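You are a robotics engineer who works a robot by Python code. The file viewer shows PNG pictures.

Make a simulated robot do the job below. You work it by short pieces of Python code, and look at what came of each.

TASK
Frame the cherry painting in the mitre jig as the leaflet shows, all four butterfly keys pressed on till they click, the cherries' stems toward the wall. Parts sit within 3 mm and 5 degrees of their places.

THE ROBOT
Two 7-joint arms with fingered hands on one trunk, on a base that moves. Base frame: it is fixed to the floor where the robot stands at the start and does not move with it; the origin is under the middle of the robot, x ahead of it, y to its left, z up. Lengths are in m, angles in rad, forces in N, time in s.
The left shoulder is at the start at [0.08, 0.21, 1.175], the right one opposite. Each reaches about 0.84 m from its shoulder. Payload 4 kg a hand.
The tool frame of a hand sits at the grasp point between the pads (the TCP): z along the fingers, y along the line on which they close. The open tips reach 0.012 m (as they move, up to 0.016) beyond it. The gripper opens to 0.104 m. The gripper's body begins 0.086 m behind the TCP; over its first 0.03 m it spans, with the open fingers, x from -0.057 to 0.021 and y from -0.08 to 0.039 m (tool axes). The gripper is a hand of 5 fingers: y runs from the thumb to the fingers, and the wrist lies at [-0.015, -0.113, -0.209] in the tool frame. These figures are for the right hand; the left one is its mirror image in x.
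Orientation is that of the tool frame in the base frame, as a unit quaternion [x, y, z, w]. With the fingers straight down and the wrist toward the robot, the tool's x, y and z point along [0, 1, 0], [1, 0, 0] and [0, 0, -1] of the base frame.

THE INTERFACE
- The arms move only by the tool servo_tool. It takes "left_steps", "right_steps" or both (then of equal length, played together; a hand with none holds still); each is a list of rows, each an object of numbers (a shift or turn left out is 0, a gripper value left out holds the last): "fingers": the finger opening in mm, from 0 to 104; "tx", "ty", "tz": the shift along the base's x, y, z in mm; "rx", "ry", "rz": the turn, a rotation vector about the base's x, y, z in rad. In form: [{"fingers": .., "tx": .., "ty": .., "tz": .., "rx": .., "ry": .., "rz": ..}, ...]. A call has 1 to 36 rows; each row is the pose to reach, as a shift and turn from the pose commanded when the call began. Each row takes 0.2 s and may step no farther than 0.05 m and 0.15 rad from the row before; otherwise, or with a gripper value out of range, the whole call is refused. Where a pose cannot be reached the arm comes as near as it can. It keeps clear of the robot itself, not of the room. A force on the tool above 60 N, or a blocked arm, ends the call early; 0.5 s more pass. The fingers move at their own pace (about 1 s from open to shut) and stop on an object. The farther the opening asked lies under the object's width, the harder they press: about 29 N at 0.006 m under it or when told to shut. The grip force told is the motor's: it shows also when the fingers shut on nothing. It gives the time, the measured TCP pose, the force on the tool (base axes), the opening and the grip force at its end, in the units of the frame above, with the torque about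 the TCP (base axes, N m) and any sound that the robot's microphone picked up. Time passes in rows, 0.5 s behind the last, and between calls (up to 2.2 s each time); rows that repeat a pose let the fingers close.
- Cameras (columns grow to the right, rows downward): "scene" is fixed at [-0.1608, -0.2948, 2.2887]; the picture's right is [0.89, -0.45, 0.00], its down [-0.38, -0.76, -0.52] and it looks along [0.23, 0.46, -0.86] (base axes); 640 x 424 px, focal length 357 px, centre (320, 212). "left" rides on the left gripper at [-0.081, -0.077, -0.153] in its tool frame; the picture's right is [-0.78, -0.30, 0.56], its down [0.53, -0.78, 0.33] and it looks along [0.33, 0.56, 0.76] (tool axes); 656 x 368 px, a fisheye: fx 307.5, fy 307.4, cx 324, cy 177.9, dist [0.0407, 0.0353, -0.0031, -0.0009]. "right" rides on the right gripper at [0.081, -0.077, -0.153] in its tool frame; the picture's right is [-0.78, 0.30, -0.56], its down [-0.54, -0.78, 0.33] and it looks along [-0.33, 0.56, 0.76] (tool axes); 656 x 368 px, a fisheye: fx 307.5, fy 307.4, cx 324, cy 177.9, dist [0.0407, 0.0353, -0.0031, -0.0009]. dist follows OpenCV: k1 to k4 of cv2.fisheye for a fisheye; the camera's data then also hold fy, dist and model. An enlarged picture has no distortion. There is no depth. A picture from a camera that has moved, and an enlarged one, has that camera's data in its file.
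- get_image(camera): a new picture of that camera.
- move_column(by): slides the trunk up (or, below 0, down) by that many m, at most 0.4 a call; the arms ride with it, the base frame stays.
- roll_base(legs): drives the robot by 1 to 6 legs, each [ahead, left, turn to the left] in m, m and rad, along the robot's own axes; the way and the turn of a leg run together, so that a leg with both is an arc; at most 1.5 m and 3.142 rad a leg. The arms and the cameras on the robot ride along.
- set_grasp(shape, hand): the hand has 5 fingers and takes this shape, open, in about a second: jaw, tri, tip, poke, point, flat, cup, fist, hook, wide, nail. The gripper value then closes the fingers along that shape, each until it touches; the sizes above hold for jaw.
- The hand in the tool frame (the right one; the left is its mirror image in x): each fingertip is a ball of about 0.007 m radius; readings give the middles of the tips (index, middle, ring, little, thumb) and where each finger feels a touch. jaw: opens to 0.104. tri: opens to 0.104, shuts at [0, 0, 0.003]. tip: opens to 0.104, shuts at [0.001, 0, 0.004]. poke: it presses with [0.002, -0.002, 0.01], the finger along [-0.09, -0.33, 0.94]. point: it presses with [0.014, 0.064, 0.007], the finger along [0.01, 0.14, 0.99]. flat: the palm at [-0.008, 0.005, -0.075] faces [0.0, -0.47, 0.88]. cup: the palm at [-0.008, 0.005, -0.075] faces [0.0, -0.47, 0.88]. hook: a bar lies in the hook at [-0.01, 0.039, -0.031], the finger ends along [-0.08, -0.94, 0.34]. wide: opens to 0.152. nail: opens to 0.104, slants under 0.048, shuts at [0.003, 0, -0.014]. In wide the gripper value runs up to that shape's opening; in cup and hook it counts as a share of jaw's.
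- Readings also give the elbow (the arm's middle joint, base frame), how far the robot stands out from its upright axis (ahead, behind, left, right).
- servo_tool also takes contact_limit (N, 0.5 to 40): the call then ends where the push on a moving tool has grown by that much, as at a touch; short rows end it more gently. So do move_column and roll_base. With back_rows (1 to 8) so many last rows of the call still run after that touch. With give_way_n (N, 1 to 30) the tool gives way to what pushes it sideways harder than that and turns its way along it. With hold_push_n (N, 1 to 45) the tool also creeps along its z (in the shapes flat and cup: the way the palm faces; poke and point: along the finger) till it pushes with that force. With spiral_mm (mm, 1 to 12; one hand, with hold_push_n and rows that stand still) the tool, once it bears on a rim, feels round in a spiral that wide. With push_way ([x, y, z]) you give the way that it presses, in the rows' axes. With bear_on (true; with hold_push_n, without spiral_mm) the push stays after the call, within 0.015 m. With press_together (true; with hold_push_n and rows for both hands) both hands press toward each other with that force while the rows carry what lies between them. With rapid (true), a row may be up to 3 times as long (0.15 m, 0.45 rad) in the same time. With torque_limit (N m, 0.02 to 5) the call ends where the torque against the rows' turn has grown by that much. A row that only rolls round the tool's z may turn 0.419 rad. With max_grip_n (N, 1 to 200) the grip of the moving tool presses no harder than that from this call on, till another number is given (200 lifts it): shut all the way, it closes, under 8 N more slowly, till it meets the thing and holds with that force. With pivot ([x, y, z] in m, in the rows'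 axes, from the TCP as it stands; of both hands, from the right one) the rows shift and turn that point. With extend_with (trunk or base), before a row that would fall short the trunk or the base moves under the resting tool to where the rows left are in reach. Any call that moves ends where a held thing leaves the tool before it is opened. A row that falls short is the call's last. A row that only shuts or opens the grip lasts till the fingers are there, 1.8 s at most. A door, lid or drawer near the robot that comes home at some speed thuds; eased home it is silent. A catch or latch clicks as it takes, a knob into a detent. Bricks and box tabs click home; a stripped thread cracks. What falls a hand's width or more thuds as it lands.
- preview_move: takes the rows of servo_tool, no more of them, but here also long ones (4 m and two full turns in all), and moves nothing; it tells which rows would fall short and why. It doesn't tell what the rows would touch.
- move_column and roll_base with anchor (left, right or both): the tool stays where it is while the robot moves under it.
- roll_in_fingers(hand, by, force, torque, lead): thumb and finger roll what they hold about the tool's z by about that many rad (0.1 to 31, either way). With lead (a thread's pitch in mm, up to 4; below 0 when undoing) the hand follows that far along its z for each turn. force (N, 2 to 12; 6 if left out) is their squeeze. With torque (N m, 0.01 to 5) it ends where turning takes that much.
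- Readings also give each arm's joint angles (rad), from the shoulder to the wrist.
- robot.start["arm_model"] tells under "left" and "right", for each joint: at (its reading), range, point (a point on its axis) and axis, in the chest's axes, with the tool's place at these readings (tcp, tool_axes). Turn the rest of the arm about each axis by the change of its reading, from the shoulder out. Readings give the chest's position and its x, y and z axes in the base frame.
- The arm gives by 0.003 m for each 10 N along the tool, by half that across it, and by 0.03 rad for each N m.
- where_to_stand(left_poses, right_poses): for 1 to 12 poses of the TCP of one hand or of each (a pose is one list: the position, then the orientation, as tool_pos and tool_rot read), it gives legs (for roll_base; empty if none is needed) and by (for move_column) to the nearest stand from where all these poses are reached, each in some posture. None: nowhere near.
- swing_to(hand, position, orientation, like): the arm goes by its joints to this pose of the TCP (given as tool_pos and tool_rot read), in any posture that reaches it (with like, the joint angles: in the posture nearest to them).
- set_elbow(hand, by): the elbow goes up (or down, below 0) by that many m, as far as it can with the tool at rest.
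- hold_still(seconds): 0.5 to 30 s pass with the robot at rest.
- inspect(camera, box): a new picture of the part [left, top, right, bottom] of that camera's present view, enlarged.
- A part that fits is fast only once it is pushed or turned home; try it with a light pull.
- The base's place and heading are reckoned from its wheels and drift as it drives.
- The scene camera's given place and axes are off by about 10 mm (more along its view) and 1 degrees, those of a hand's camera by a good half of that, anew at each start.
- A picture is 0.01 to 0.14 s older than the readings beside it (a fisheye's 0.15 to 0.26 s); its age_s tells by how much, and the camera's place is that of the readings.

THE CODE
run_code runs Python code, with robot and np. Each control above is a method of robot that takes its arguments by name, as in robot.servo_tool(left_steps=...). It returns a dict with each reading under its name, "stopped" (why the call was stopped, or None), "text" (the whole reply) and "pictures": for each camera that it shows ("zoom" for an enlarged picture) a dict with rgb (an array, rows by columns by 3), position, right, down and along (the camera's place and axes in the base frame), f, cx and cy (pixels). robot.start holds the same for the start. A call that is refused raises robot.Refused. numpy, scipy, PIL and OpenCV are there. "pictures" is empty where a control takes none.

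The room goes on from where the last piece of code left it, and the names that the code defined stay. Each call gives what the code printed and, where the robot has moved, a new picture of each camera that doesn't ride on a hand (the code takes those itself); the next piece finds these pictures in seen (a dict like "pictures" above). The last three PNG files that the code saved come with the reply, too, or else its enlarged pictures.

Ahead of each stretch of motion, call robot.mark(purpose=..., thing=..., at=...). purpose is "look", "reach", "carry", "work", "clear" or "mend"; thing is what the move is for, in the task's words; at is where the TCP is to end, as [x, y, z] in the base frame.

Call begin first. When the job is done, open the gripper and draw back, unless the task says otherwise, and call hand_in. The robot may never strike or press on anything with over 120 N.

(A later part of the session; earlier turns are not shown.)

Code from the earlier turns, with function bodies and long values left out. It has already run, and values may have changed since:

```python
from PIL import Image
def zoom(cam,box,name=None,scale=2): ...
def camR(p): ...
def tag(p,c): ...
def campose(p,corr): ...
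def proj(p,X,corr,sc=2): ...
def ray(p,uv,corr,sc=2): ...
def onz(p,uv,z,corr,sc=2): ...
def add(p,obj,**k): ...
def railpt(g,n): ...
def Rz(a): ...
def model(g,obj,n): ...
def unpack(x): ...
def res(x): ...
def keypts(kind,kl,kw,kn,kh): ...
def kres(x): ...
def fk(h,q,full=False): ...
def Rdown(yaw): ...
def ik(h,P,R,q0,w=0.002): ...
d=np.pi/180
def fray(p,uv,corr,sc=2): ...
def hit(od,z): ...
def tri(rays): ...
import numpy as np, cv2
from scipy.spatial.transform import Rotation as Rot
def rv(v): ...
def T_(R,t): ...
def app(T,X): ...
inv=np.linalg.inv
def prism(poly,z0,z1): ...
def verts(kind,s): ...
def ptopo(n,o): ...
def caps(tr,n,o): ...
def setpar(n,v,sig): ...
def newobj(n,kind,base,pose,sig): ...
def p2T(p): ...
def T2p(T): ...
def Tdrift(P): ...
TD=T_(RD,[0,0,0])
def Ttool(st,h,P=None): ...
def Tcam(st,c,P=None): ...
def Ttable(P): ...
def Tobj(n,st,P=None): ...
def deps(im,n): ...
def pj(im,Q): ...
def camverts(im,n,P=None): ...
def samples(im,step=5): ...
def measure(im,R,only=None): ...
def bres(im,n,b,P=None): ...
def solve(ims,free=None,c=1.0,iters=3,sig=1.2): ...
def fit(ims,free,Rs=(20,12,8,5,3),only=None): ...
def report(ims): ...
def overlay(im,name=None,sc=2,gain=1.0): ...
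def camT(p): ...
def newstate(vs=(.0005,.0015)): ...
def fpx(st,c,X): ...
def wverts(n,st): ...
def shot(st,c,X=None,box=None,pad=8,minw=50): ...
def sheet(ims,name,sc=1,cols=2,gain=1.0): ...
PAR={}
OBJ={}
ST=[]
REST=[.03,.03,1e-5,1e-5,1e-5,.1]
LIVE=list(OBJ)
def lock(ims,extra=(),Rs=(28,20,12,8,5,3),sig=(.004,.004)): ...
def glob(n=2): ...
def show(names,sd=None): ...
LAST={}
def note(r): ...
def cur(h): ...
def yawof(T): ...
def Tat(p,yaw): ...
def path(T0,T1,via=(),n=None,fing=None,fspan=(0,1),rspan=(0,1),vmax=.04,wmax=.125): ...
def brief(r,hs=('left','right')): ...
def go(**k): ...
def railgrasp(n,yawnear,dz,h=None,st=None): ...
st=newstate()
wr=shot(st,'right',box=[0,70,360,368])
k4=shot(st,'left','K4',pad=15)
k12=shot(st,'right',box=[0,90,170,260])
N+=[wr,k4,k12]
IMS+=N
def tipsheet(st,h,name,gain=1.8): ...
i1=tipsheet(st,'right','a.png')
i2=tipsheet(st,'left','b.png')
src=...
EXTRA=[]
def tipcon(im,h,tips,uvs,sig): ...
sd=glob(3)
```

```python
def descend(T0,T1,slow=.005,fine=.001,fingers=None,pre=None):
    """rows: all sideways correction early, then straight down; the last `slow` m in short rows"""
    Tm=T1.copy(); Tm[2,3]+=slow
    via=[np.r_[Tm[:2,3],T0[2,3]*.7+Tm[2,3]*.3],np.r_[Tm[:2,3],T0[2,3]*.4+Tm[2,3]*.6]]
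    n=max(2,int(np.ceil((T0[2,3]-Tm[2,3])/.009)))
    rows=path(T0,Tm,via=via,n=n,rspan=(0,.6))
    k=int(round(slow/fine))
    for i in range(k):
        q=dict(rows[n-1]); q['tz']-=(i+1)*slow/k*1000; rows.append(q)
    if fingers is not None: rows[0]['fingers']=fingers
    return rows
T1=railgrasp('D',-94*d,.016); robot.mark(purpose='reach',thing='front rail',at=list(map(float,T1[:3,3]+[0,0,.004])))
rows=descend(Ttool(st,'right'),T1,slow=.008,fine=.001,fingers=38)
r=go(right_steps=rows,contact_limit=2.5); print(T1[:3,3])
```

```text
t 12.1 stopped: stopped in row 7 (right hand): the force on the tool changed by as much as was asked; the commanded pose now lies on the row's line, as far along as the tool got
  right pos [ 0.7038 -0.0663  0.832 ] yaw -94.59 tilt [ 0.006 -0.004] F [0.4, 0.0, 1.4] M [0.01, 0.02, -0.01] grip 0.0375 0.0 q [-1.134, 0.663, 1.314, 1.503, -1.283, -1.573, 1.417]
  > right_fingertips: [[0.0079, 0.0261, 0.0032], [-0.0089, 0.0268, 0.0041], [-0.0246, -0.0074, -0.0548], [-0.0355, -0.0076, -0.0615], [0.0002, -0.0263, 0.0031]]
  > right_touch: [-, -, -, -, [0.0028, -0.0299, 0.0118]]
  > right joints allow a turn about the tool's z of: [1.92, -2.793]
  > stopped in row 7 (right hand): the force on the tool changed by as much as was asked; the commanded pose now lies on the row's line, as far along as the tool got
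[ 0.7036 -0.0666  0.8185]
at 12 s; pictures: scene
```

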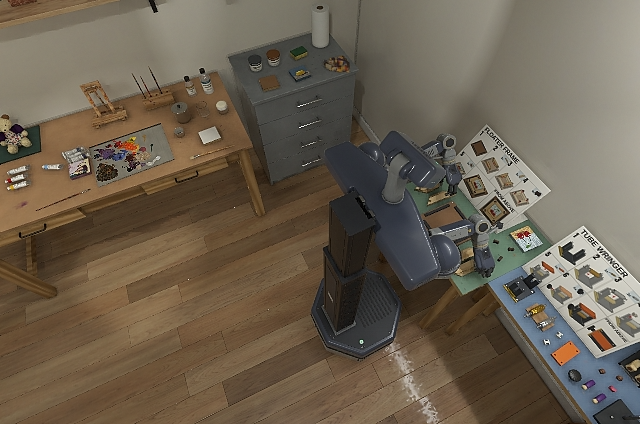

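```python
st=newstate()
Image.fromarray(np.vstack([ST[st]['pic_left']['rgb'],ST[st]['pic_right']['rgb']])).resize((1312,1472),Image.LANCZOS).save('b.png')
N=[shot(st,'right','D'),shot(st,'right',Ttool(st,'right')[:3,3],minw=130),shot(st,'scene','D',pad=5),shot(st,'right',box=[0,70,360,368])]
sheet(N,'a.png',cols=2,gain=1.3); print(r['text'])
```

```text
time_s: 12.1
left_tool_pos: [0.7853, 0.3146, 0.8857]
left_tool_rot: [0.999, -0.034, -0.001, 0.004]
left_ft_force: [0.1, 0.3, -0.5]
left_moment: [-0.03, -0.01, -0.01]
left_grip_width: 0.042
left_finger_force: 0.0
left_shape: tri
left_fingertips: [[-0.0091, 0.0283, 0.0041], [0.0088, 0.0281, 0.0039], [0.0246, -0.0077, -0.0551], [0.0375, -0.0084, -0.0618], [0.0, -0.0296, 0.003]]
left_joint angles: [0.394, 0.74, -0.454, 1.157, 0.983, -1.789, -1.429]
left_elbow: [0.5185, 0.4453, 1.0012]
right_tool_pos: [0.7038, -0.0663, 0.832]
right_tool_rot: [0.999, -0.04, 0.003, 0.002]
right_ft_force: [0.4, 0.0, 1.4]
right_moment: [0.01, 0.02, -0.01]
right_grip_width: 0.0375
right_finger_force: 0.0
right_shape: tri
right_fingertips: [[0.0079, 0.0261, 0.0032], [-0.0089, 0.0268, 0.0041], [-0.0246, -0.0074, -0.0548], [-0.0355, -0.0076, -0.0615], [0.0002, -0.0263, 0.0031]]
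right_touch: [-, -, -, -, [0.0028, -0.0299, 0.0118]]
right_joint angles: [-1.134, 0.663, 1.314, 1.503, -1.283, -1.573, 1.417]
right_elbow: [0.408, 0.1199, 0.994]
right joints allow a turn about the tool's z of: [1.92, -2.793]
trunk travel left (down, up): [-0.609, 0.231]
robot x, y, heading: [0.2694, 0.1587, -0.011]
stands out: [0.581, 0.27, 0.349, 0.299]
chest position: [0.2696, 0.1588, 1.2343]
chest axes: [[1.0, -0.009, -0.0026], [0.009, 1.0, -0.0007], [0.0026, 0.0006, 1.0]]
stopped in row 7 (right hand): the force on the tool changed by as much as was asked; the commanded pose now lies on the row's line, as far along as the tool got
at 12 s; pictures: b.png, a.png
```

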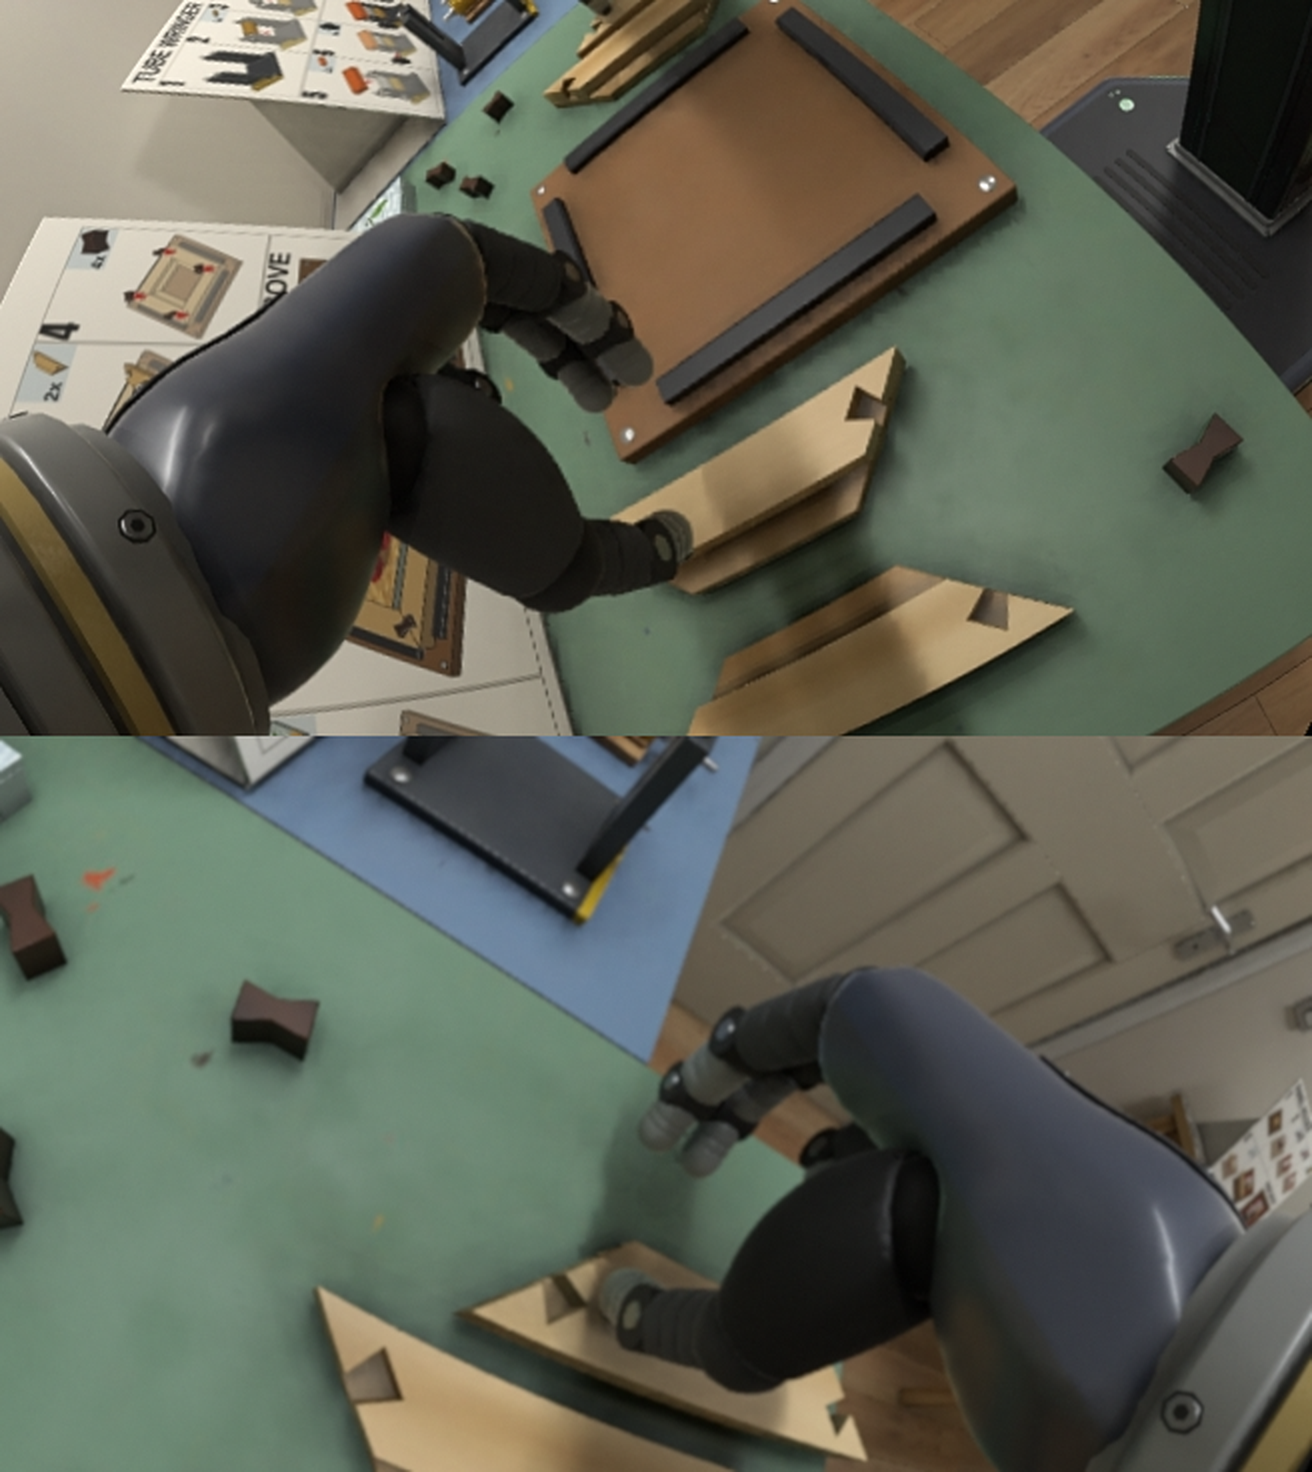

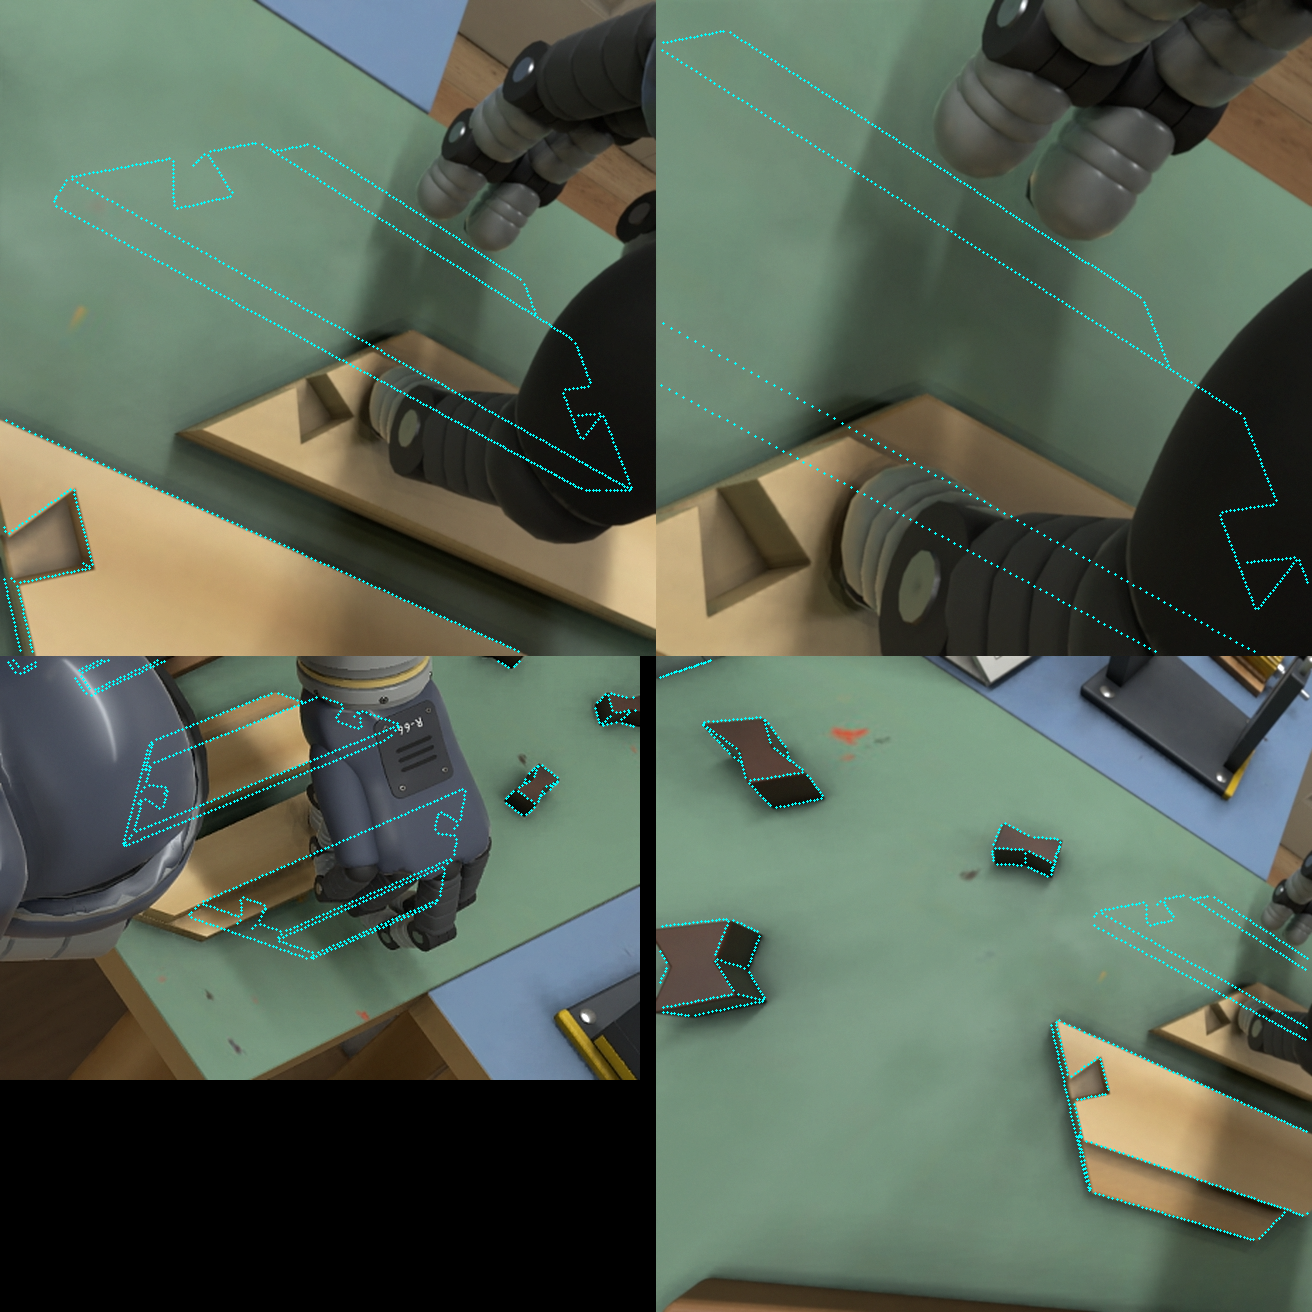

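```python
def onzz(im,uv,z,sc=1):
    T=Tcam(im['st'],im['cam']); dd=T[:3,:3]@np.array([(uv[0]/sc-im['cx'])/im['f'],(uv[1]/sc-im['cy'])/im['f'],1]); return T[:3,3]+dd*(z-T[2,3])/dd[2]
ztop=PAR['zt'][0]+.019
a=onzz(N[0],(190,432),ztop); b=onzz(N[0],(655,635),ztop); u=(b-a)/np.linalg.norm(b-a); c=a+u*.082; print(a,u,c)
def retire(old,new,base,pose,sig):
    newobj(new,OBJ[old]['kind'],base,pose,sig); LIVE[LIVE.index(old)]=new
retire('D','D1','table',[c[0],c[1],0,0,0,np.arctan2(u[1],u[0])],REST)
N=[shot(st,'right','D1'),shot(st,'right',box=[0,70,360,368]),shot(st,'left','J'),shot(st,'left','B'),shot(st,'left',box=[200,0,380,110]),shot(st,'left',box=[340,170,640,368])]
lock(N,extra=['D1'],Rs=(12,8,5,3)); report(N); IMS+=N; sd=glob(); show(['D','D1','zt','J','he_right',f'v{st}right',f'v{st}left'],sd)
sheet(N,'a.png',cols=3,gain=1.3)
```

```text
[ 0.7441 -0.0217  0.8215] [-0.9984  0.0569  0.    ] [ 0.6622 -0.017   0.8215]
3 right 762  C:273/273(0.15) D1:409/576(0.34)
3 right 347  C:191/228(0.17) D1:106/150(0.29) P:18/18(0.08) K1:80/106(0.31) K2:80/95(0.30) K3:48/60(0.28)
3 left 778  B:107/112(0.30) C:291/330(0.10) D1:77/87(0.16) J:925/1104(0.22)
3 left 1001  A:129/129(0.17) B:512/648(0.25) J:271/422(0.35)
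3 left 975  C:391/447(0.14) D1:150/162(0.11) J:407/475(0.17) P:35/96(0.23) K1:51/54(0.30) K2:43/51(0.24) K3:48/54(0.24)
3 left 404  A:245/247(0.28) B:171/195(0.14) J:129/170(0.20) K4:37/72(0.95)
D [ 704.65  -51.63    0.     -0.      0.   3065.58] [0.37 0.38 0.01 0.01 0.01 1.19]
D1 [ 660.45  -18.27   -0.      0.      0.   3083.79] [0.35 0.37 0.01 0.01 0.01 1.23]
zt [802.37] [0.66]
J [721.35 170.55  12.05  -0.     0.   -37.4 ] [0.29 0.3  0.04 0.01 0.01 1.17]
he_right [-2.98 -0.06  8.65  4.56  1.54 -2.65] [0.37 0.33 0.57 1.03 0.93 1.15]
v3right [ 0.21 -0.1  -0.11  1.12 -0.29 -0.65] [0.34 0.32 0.28 1.03 0.9  0.81]
v3left [-0.07 -0.29  0.16  0.42 -0.19  1.07] [0.31 0.32 0.28 0.87 0.88 0.8 ]
at 12 s; pictures: a.png
```

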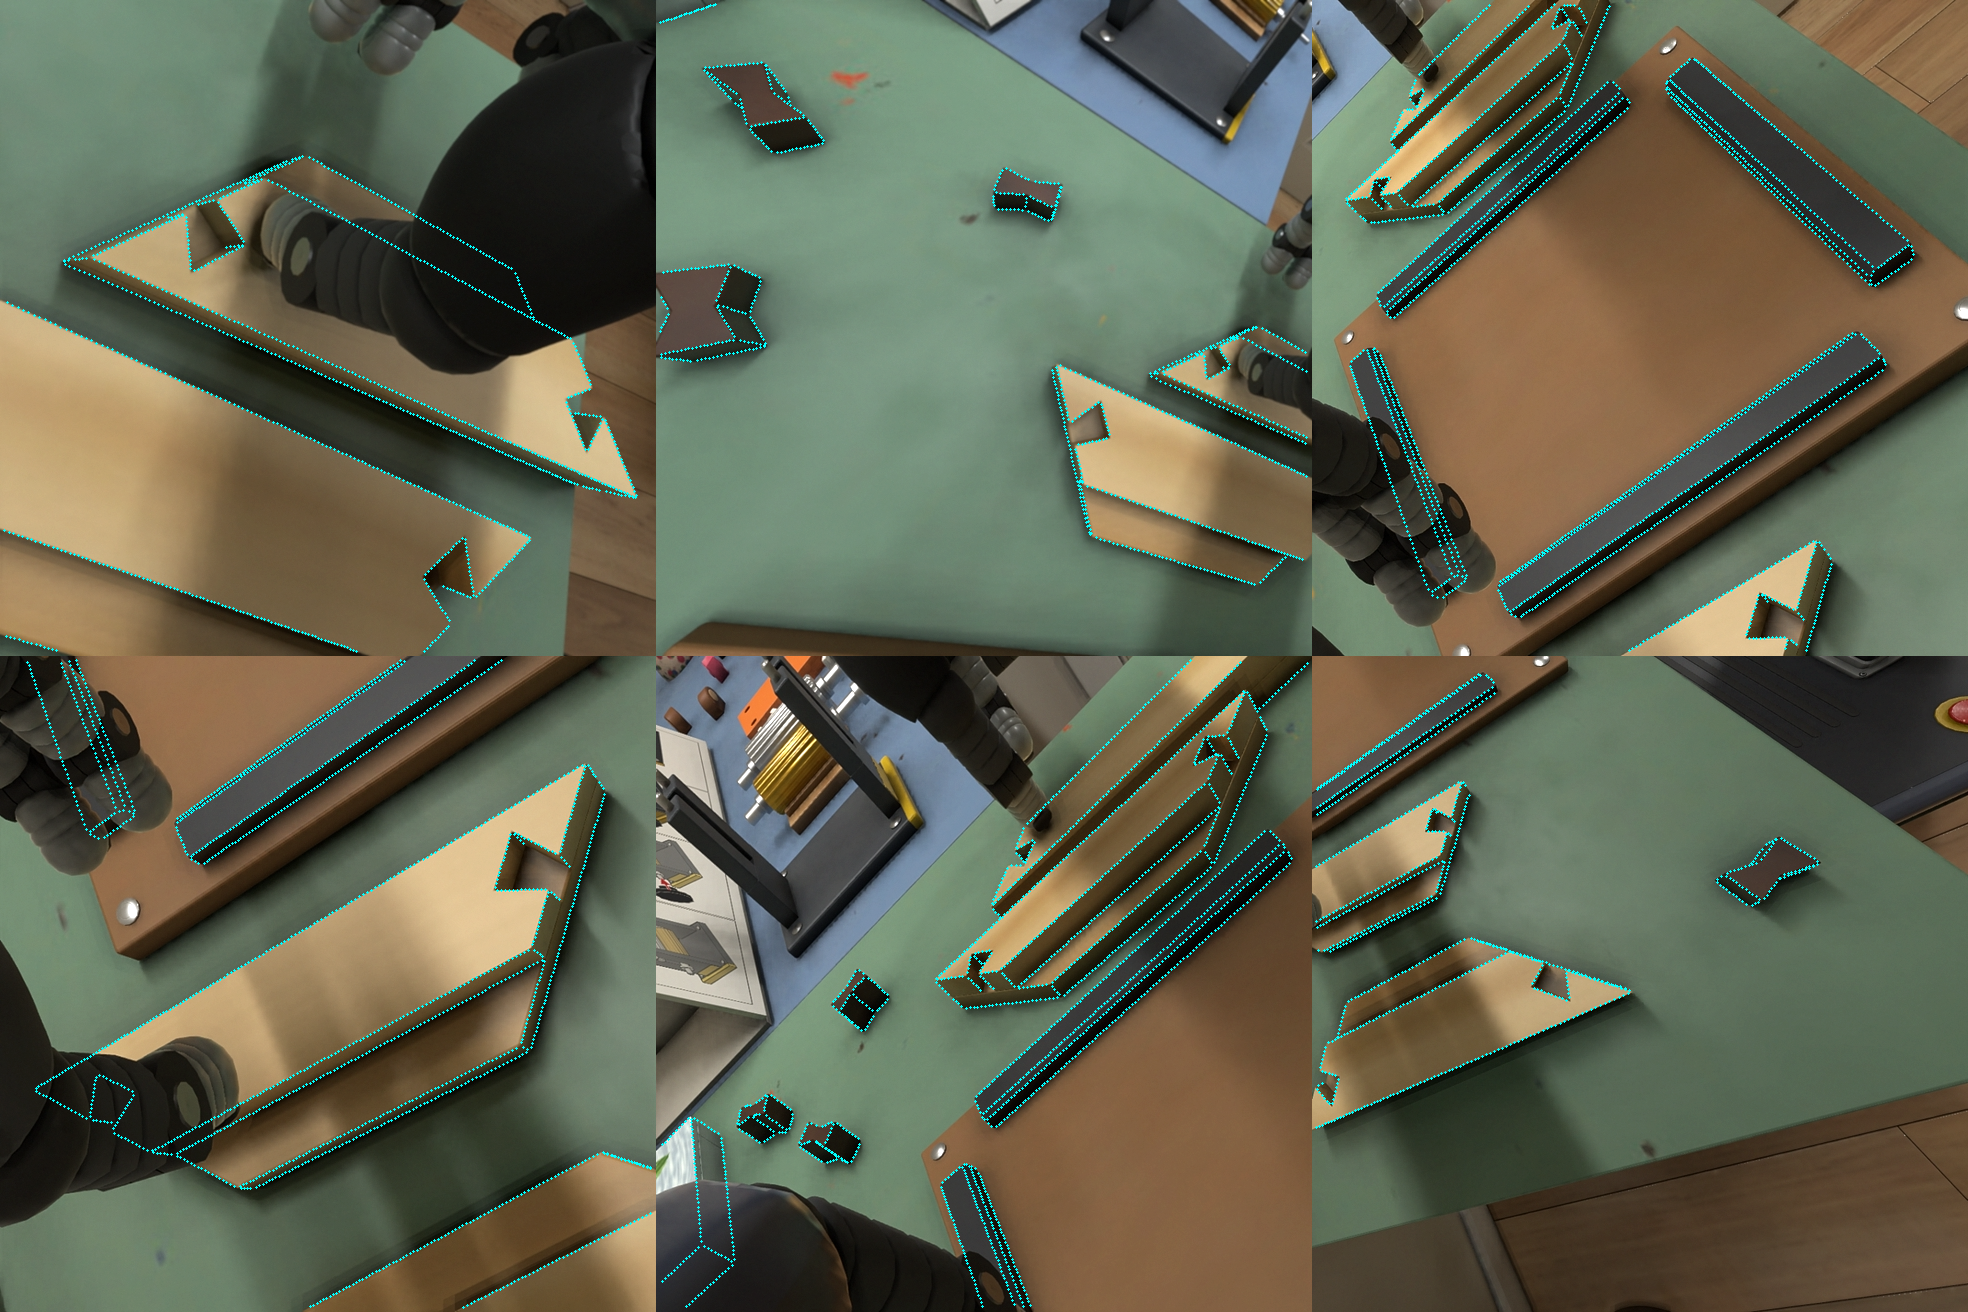

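```python
def rel(T0,T1): 
    w=Rot.from_matrix(T1[:3,:3]@T0[:3,:3].T).as_rotvec(); return dict(zip('tx ty tz rx ry rz'.split(),map(float,np.r_[(T1[:3,3]-T0[:3,3])*1000,w])))
def sh(T,dx=0,dy=0,dz=0): T=T.copy(); T[:3,3]+=[dx,dy,dz]; return T
def chain(T0,segs):
    """segs: list of (T1, dict(path kwargs)); rows relative to T0"""
    rows=[]; Ta=T0
    for T1,k in segs:
        for q in path(Ta,T1,**k):
            Tq=T_(rv([q['rx'],q['ry'],q['rz']])@Ta[:3,:3],Ta[:3,3]+np.array([q['tx'],q['ty'],q['tz']])/1000)
            r_=rel(T0,Tq)
            if 'fingers' in q: r_['fingers']=q['fingers']
            rows.append(r_)
        Ta=T1
    return rows
T0=Ttool(st,'right'); Tg=railgrasp('D1',-94*d,.0195); ty=Tg[:3,1]
Ta=sh(Tg,*(ty*.0045)); print(Tg[:3,3])
robot.mark(purpose='mend',thing='front rail, which has shifted',at=list(map(float,Tg[:3,3]+ty*.01)))
up=sh(Ta,dz=.013)
rows=chain(T0,[(up,dict(via=[T0[:3,3]+[0,0,.014],up[:3,3]+[0,0,.012]],n=6))])
r=go(right_steps=rows)
rows=[rel(up,sh(Ta,*(ty*s+[0,0,z]))) for s,z in[(0,.010),(0,.007),(0,.0055),(.0015,.0042),(.0035,.003),(.005,.0015),(.006,0)]]
r=go(right_steps=rows,contact_limit=3.5)
st=newstate(); N=[shot(st,'right','D1',pad=20),shot(st,'left',box=[200,0,380,110])]; sheet(N,'a.png',gain=1.3)
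```

```text
[ 0.6596 -0.0332  0.8219]
t 13.8 stopped: None
  right pos [ 0.6592 -0.0371  0.8338] yaw -93.09 tilt [ 0.004 -0.   ] F [-0.4, -0.2, 0.6] M [-0.05, 0.01, -0.03] grip 0.0396 0.0 q [-1.401, 0.579, 1.403, 1.642, -1.227, -1.674, 1.463]
  > right_fingertips: [[0.0079, 0.0261, 0.0032], [-0.0089, 0.0268, 0.0041], [-0.0246, -0.0074, -0.0548], [-0.0355, -0.0076, -0.0615], [-0.0001, -0.0272, 0.0018]]
  > right joints allow a turn about the tool's z of: [2.094, -2.967]
t 15.7 stopped: None
  right pos [ 0.6615 -0.0421  0.8201] yaw -93.09 tilt [ 0.004 -0.   ] F [-0.5, -0.6, 0.1] M [0.02, 0.0, 0.03] grip 0.038 0.0 q [-1.395, 0.56, 1.417, 1.616, -1.204, -1.649, 1.48]
  > right_fingertips: [[0.0079, 0.0261, 0.0032], [-0.0089, 0.0268, 0.0041], [-0.0246, -0.0074, -0.0548], [-0.0355, -0.0076, -0.0615], [0.0008, -0.027, 0.0027]]
  > right joints allow a turn about the tool's z of: [2.094, -2.967]
at 16 s; pictures: scene, a.png
```

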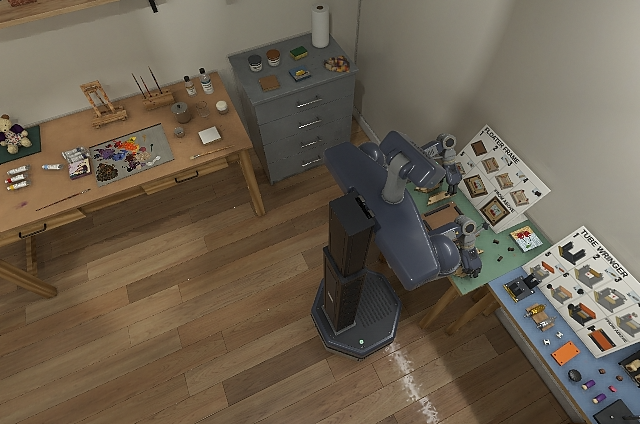

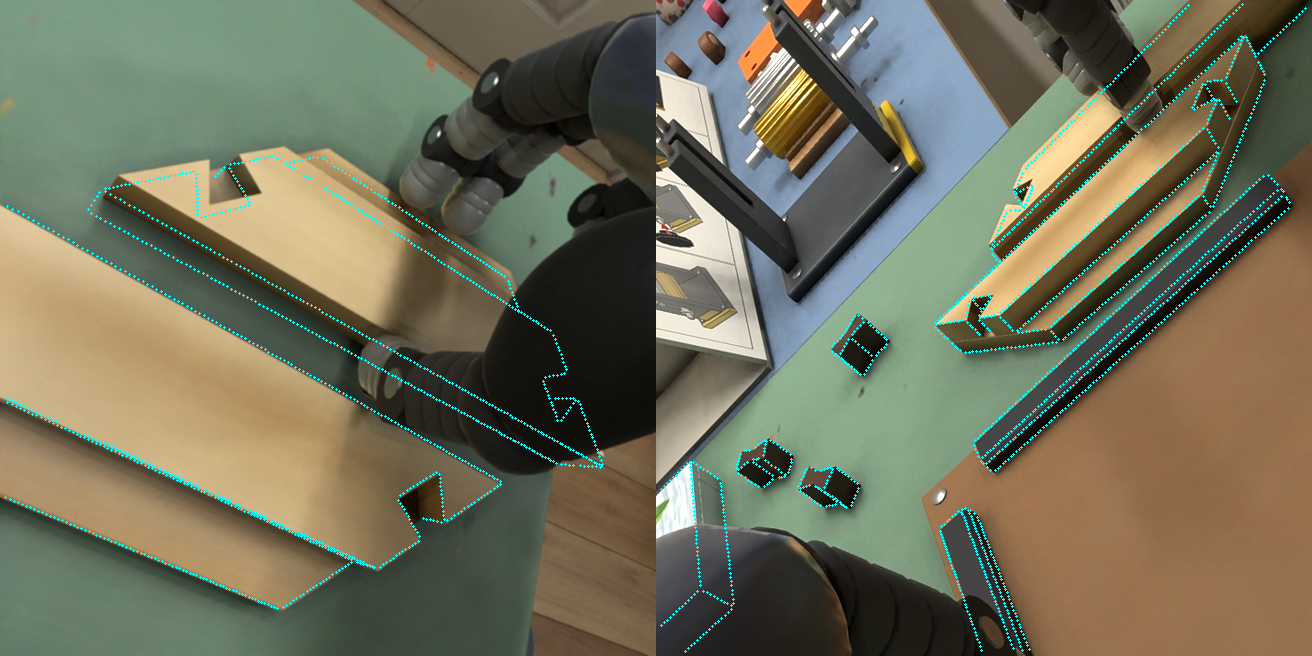

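```python
p_=PAR['D1'].copy(); p_[1]-=.005; retire('D1','D2','table',p_,REST)
N=[shot(st,'right','D2',pad=20),shot(st,'left',box=[200,0,380,110]),shot(st,'right',box=[0,70,360,368])]
lock(N,extra=['D2'],Rs=(12,8,5,3)); report(N); IMS+=N; sd=glob(1); show(['D1','D2','zt',f'v{st}right'],sd)
print(T2p(inv(Tobj('D2',st))@Ttool(st,'right')@TD))
i=tipsheet(st,'right','a.png')
```

```text
4 right 640  C:339/424(0.18) D2:262/466(0.14)
4 left 975  C:419/447(0.10) D2:137/161(0.18) J:383/475(0.15) P:36/95(0.18) K1:51/54(0.28) K2:44/51(0.16) K3:48/54(0.21)
4 right 347  C:254/317(0.18) D2:130/173(0.18) K3:64/73(0.29)
D1 [ 660.21  -18.21   -0.      0.      0.   3083.23] [0.33 0.34 0.01 0.01 0.01 1.17]
D2 [ 660.07  -22.62   -0.      0.      0.   3072.73] [0.34 0.35 0.01 0.01 0.01 1.37]
zt [802.08] [0.63]
v4right [ 0.73 -0.29  0.71  0.33  0.42  0.08] [0.27 0.26 0.25 1.06 1.02 0.77]
[-0.001   0.021   0.0199 -0.0016  0.0002  1.585 ]
at 16 s; pictures: a.png
```

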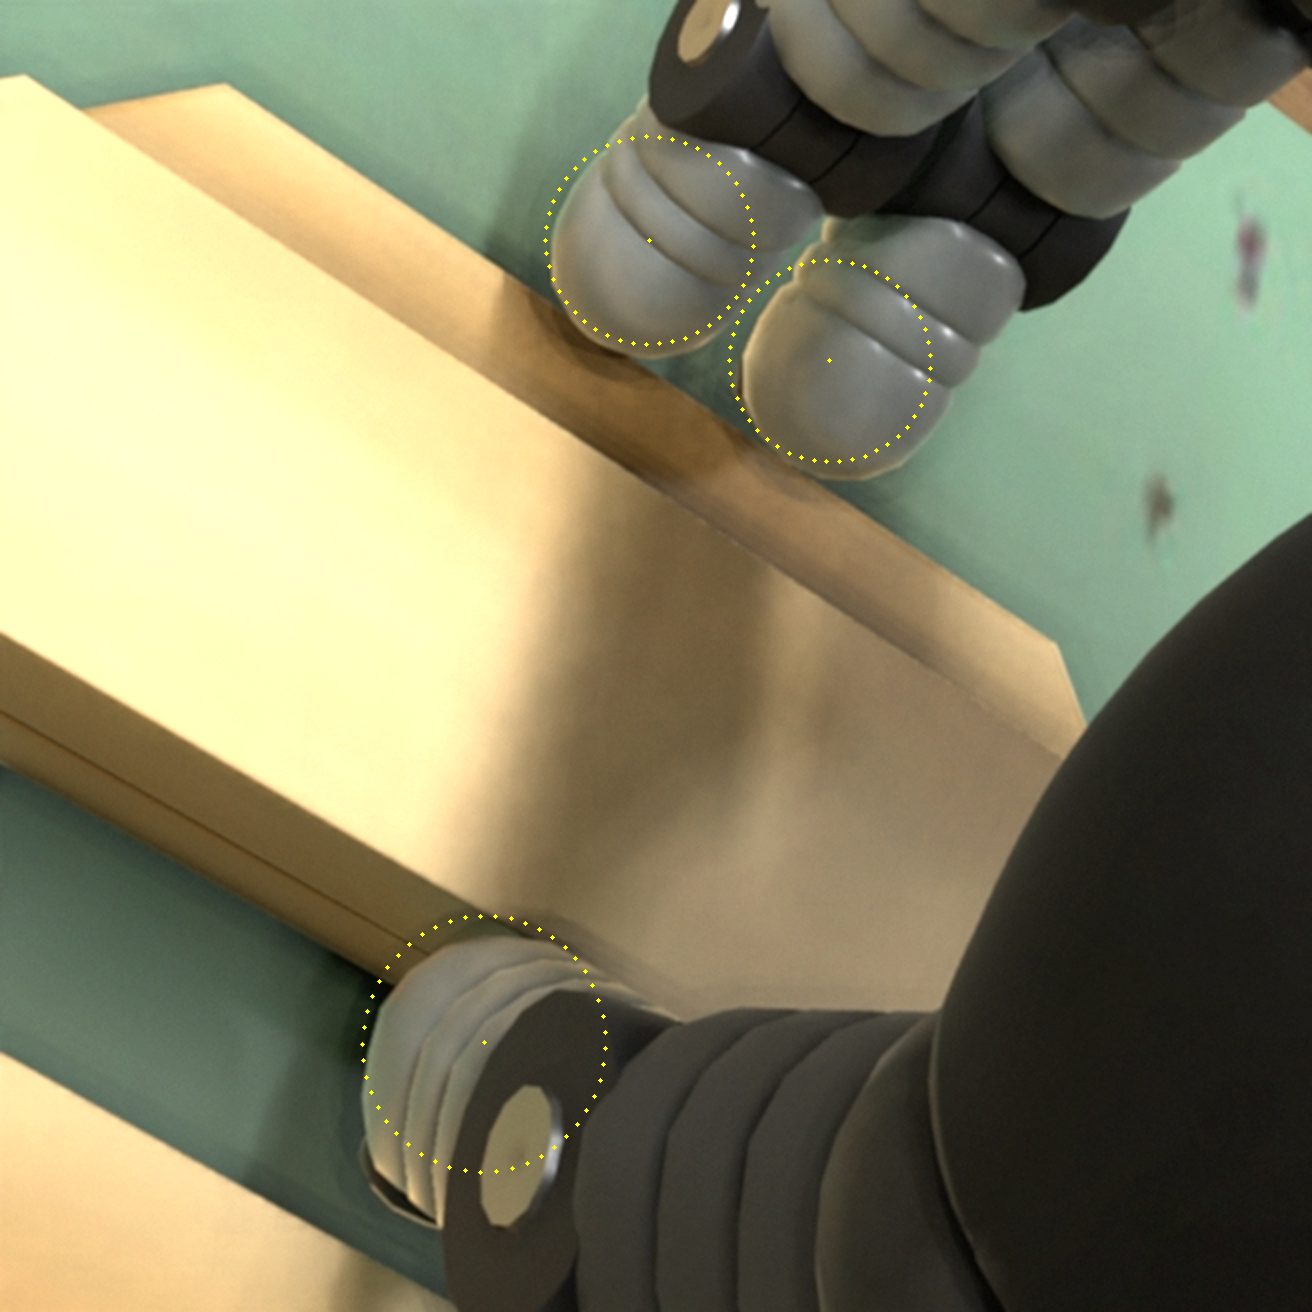

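```python
print(ST[st]['right'][:3,3])
r=go(right_steps=[{'fingers':0}],max_grip_n=12)
st=newstate(); p_=PAR['D2'].copy(); p_[1]-=.005; retire('D2','D3','table',p_,[.01,.01,.001,.02,.02,.05])
N=[shot(st,'right','D3',pad=20),shot(st,'left',box=[200,0,380,110]),shot(st,'right',box=[0,70,360,368])]
lock(N,extra=['D3'],Rs=(12,8,5,3)); report(N); show(['D3']); print(T2p(inv(Tobj('D3',st))@Ttool(st,'right')@TD)); sheet(N[:2],'a.png',gain=1.3)
```

```text
[ 0.6589 -0.0433  0.8214]
t 17.0 stopped: None
  right pos [ 0.6617 -0.0419  0.8199] yaw -93.09 tilt [ 0.002 -0.   ] F [0.8, 0.3, -0.4] M [0.0, 0.01, -0.02] grip 0.0284 12.0 q [-1.395, 0.562, 1.417, 1.614, -1.204, -1.648, 1.482]
  > left_mean force: [0.15, 0.04, -0.21]
  > right_mean force: [0.0, -0.3, 0.19]
  > right_fingertips: [[0.0078, 0.0198, 0.004], [-0.0089, 0.02, 0.0031], [-0.0254, -0.0064, -0.0597], [-0.0358, -0.0067, -0.0659], [0.0005, -0.021, 0.0027]]
  > right_touch: [[0.0083, 0.0158, 0.0042], [-0.009, 0.0152, 0.0028], -, -, [-0.0001, -0.0154, 0.002]]
  > right joints allow a turn about the tool's z of: [2.094, -2.967]
5 right 655  C:336/419(0.18) D3:247/475(0.14)
5 left 975  C:421/447(0.10) D3:122/158(0.16) J:383/475(0.12) P:35/95(0.17) K1:51/54(0.28) K2:44/51(0.15) K3:48/54(0.18)
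5 right 347  C:257/317(0.17) D3:113/167(0.18) K3:64/73(0.29)
D3 [ 660.18  -27.26    0.51    6.89   -0.3  3062.74] 
[-0.0005  0.016   0.0192  0.0053 -0.0002  1.5945]
at 17 s; pictures: scene, a.png
```

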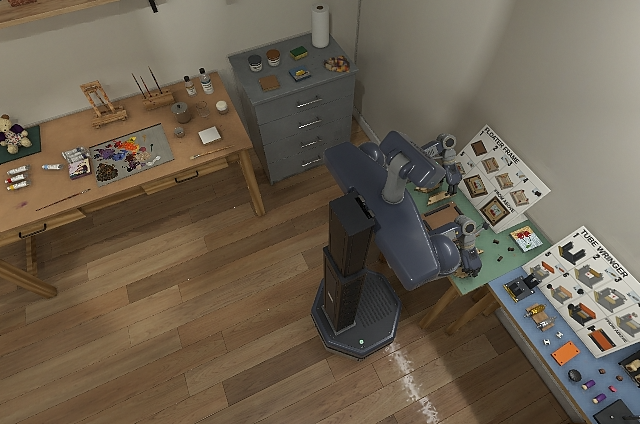

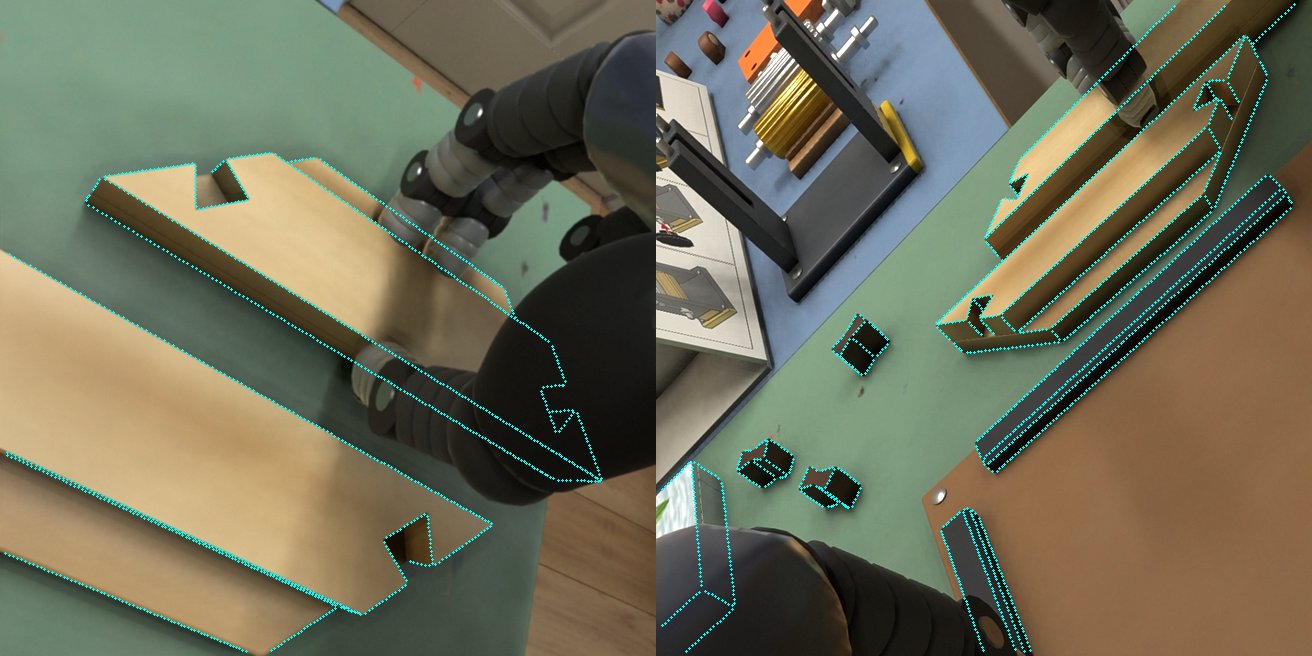

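```python
def inhand(old,new,h,st,sig=(.003,.003,.003,.08,.08,.04)):
    T=inv(Ttool(st,h)@TD)@Tobj(old,st); retire(old,new,h,T2p(T),sig)
SLOT={'near':-np.pi/2,'far':np.pi/2,'left':np.pi,'right':0.}
def slotT(name,out=.0004,along=0,dz=0):
    a=SLOT[name]; return Tobj('J',1)@T_(Rz(a),Rz(a)@np.array([along,-(PAR['sh_rail'][0]/2+out),dz]))
def toolfor(n,Tobjw): return Tobjw@inv(p2T(PAR[n]))@inv(TD)
inhand('D3','Dh','right',st)
T0=Ttool(st,'right'); T1=toolfor('Dh',slotT('near',dz=.022)); print(T1[:3,3],yawof(T1)/d)
robot.mark(purpose='carry',thing='front rail',at=list(map(float,T1[:3,3]-[0,0,.022])))
rows=path(T0,T1,via=[T0[:3,3]+[0,0,.09],T0[:3,3]*.5+T1[:3,3]*.5+[0,0,.05],T1[:3,3]+[0,0,.05]],n=20,rspan=(.13,.93))
print(robot.preview_move(right_steps=rows)['text'][:100]); print([(round(q['ty']),round(q['tz']),round(q['rz'],2)) for q in rows[:8]])
r=go(right_steps=rows)
st=newstate()
Image.fromarray(np.vstack([ST[st]['pic_left']['rgb'],ST[st]['pic_right']['rgb']])).resize((1312,1472),Image.LANCZOS).save('b.png')
N=[shot(st,'right','Dh',pad=20),shot(st,'right','J'),shot(st,'left','Dh',pad=15),shot(st,'left','J')]
sheet(N,'a.png',gain=1.3)
```

```text
[0.6549 0.1737 0.8553] -0.8171430908726005
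every row is in reach
right fingertips at the last pose, as now bent (base frame): [[0.675, 0.183, 0
[(0, 8, 0.0), (2, 17, 0.0), (5, 28, 0.03), (12, 39, 0.1), (21, 48, 0.18), (34, 56, 0.28), (49, 62, 0.39), (64, 66, 0.5)]
t 21.5 stopped: None
  right pos [0.6553 0.1742 0.8551] yaw -0.65 tilt [0.006 0.006] F [-0.6, 0.6, -1.1] M [0.01, -0.01, 0.02] grip 0.0272 11.7 q [-1.538, 0.159, 0.77, 1.831, -0.536, -1.435, 0.682]
  > right_fingertips: [[0.0078, 0.0198, 0.004], [-0.009, 0.0201, 0.0043], [-0.0249, -0.0041, -0.0654], [-0.0375, -0.0051, -0.0713], [0.0005, -0.021, 0.0027]]
  > right_touch: [[0.0093, 0.0153, 0.0035], [-0.0084, 0.015, 0.0041], -, -, [0.0, -0.0152, 0.002]]
  > right joints allow a turn about the tool's z of: [2.793, -2.094]
at 21 s; pictures: scene, b.png, a.png
```

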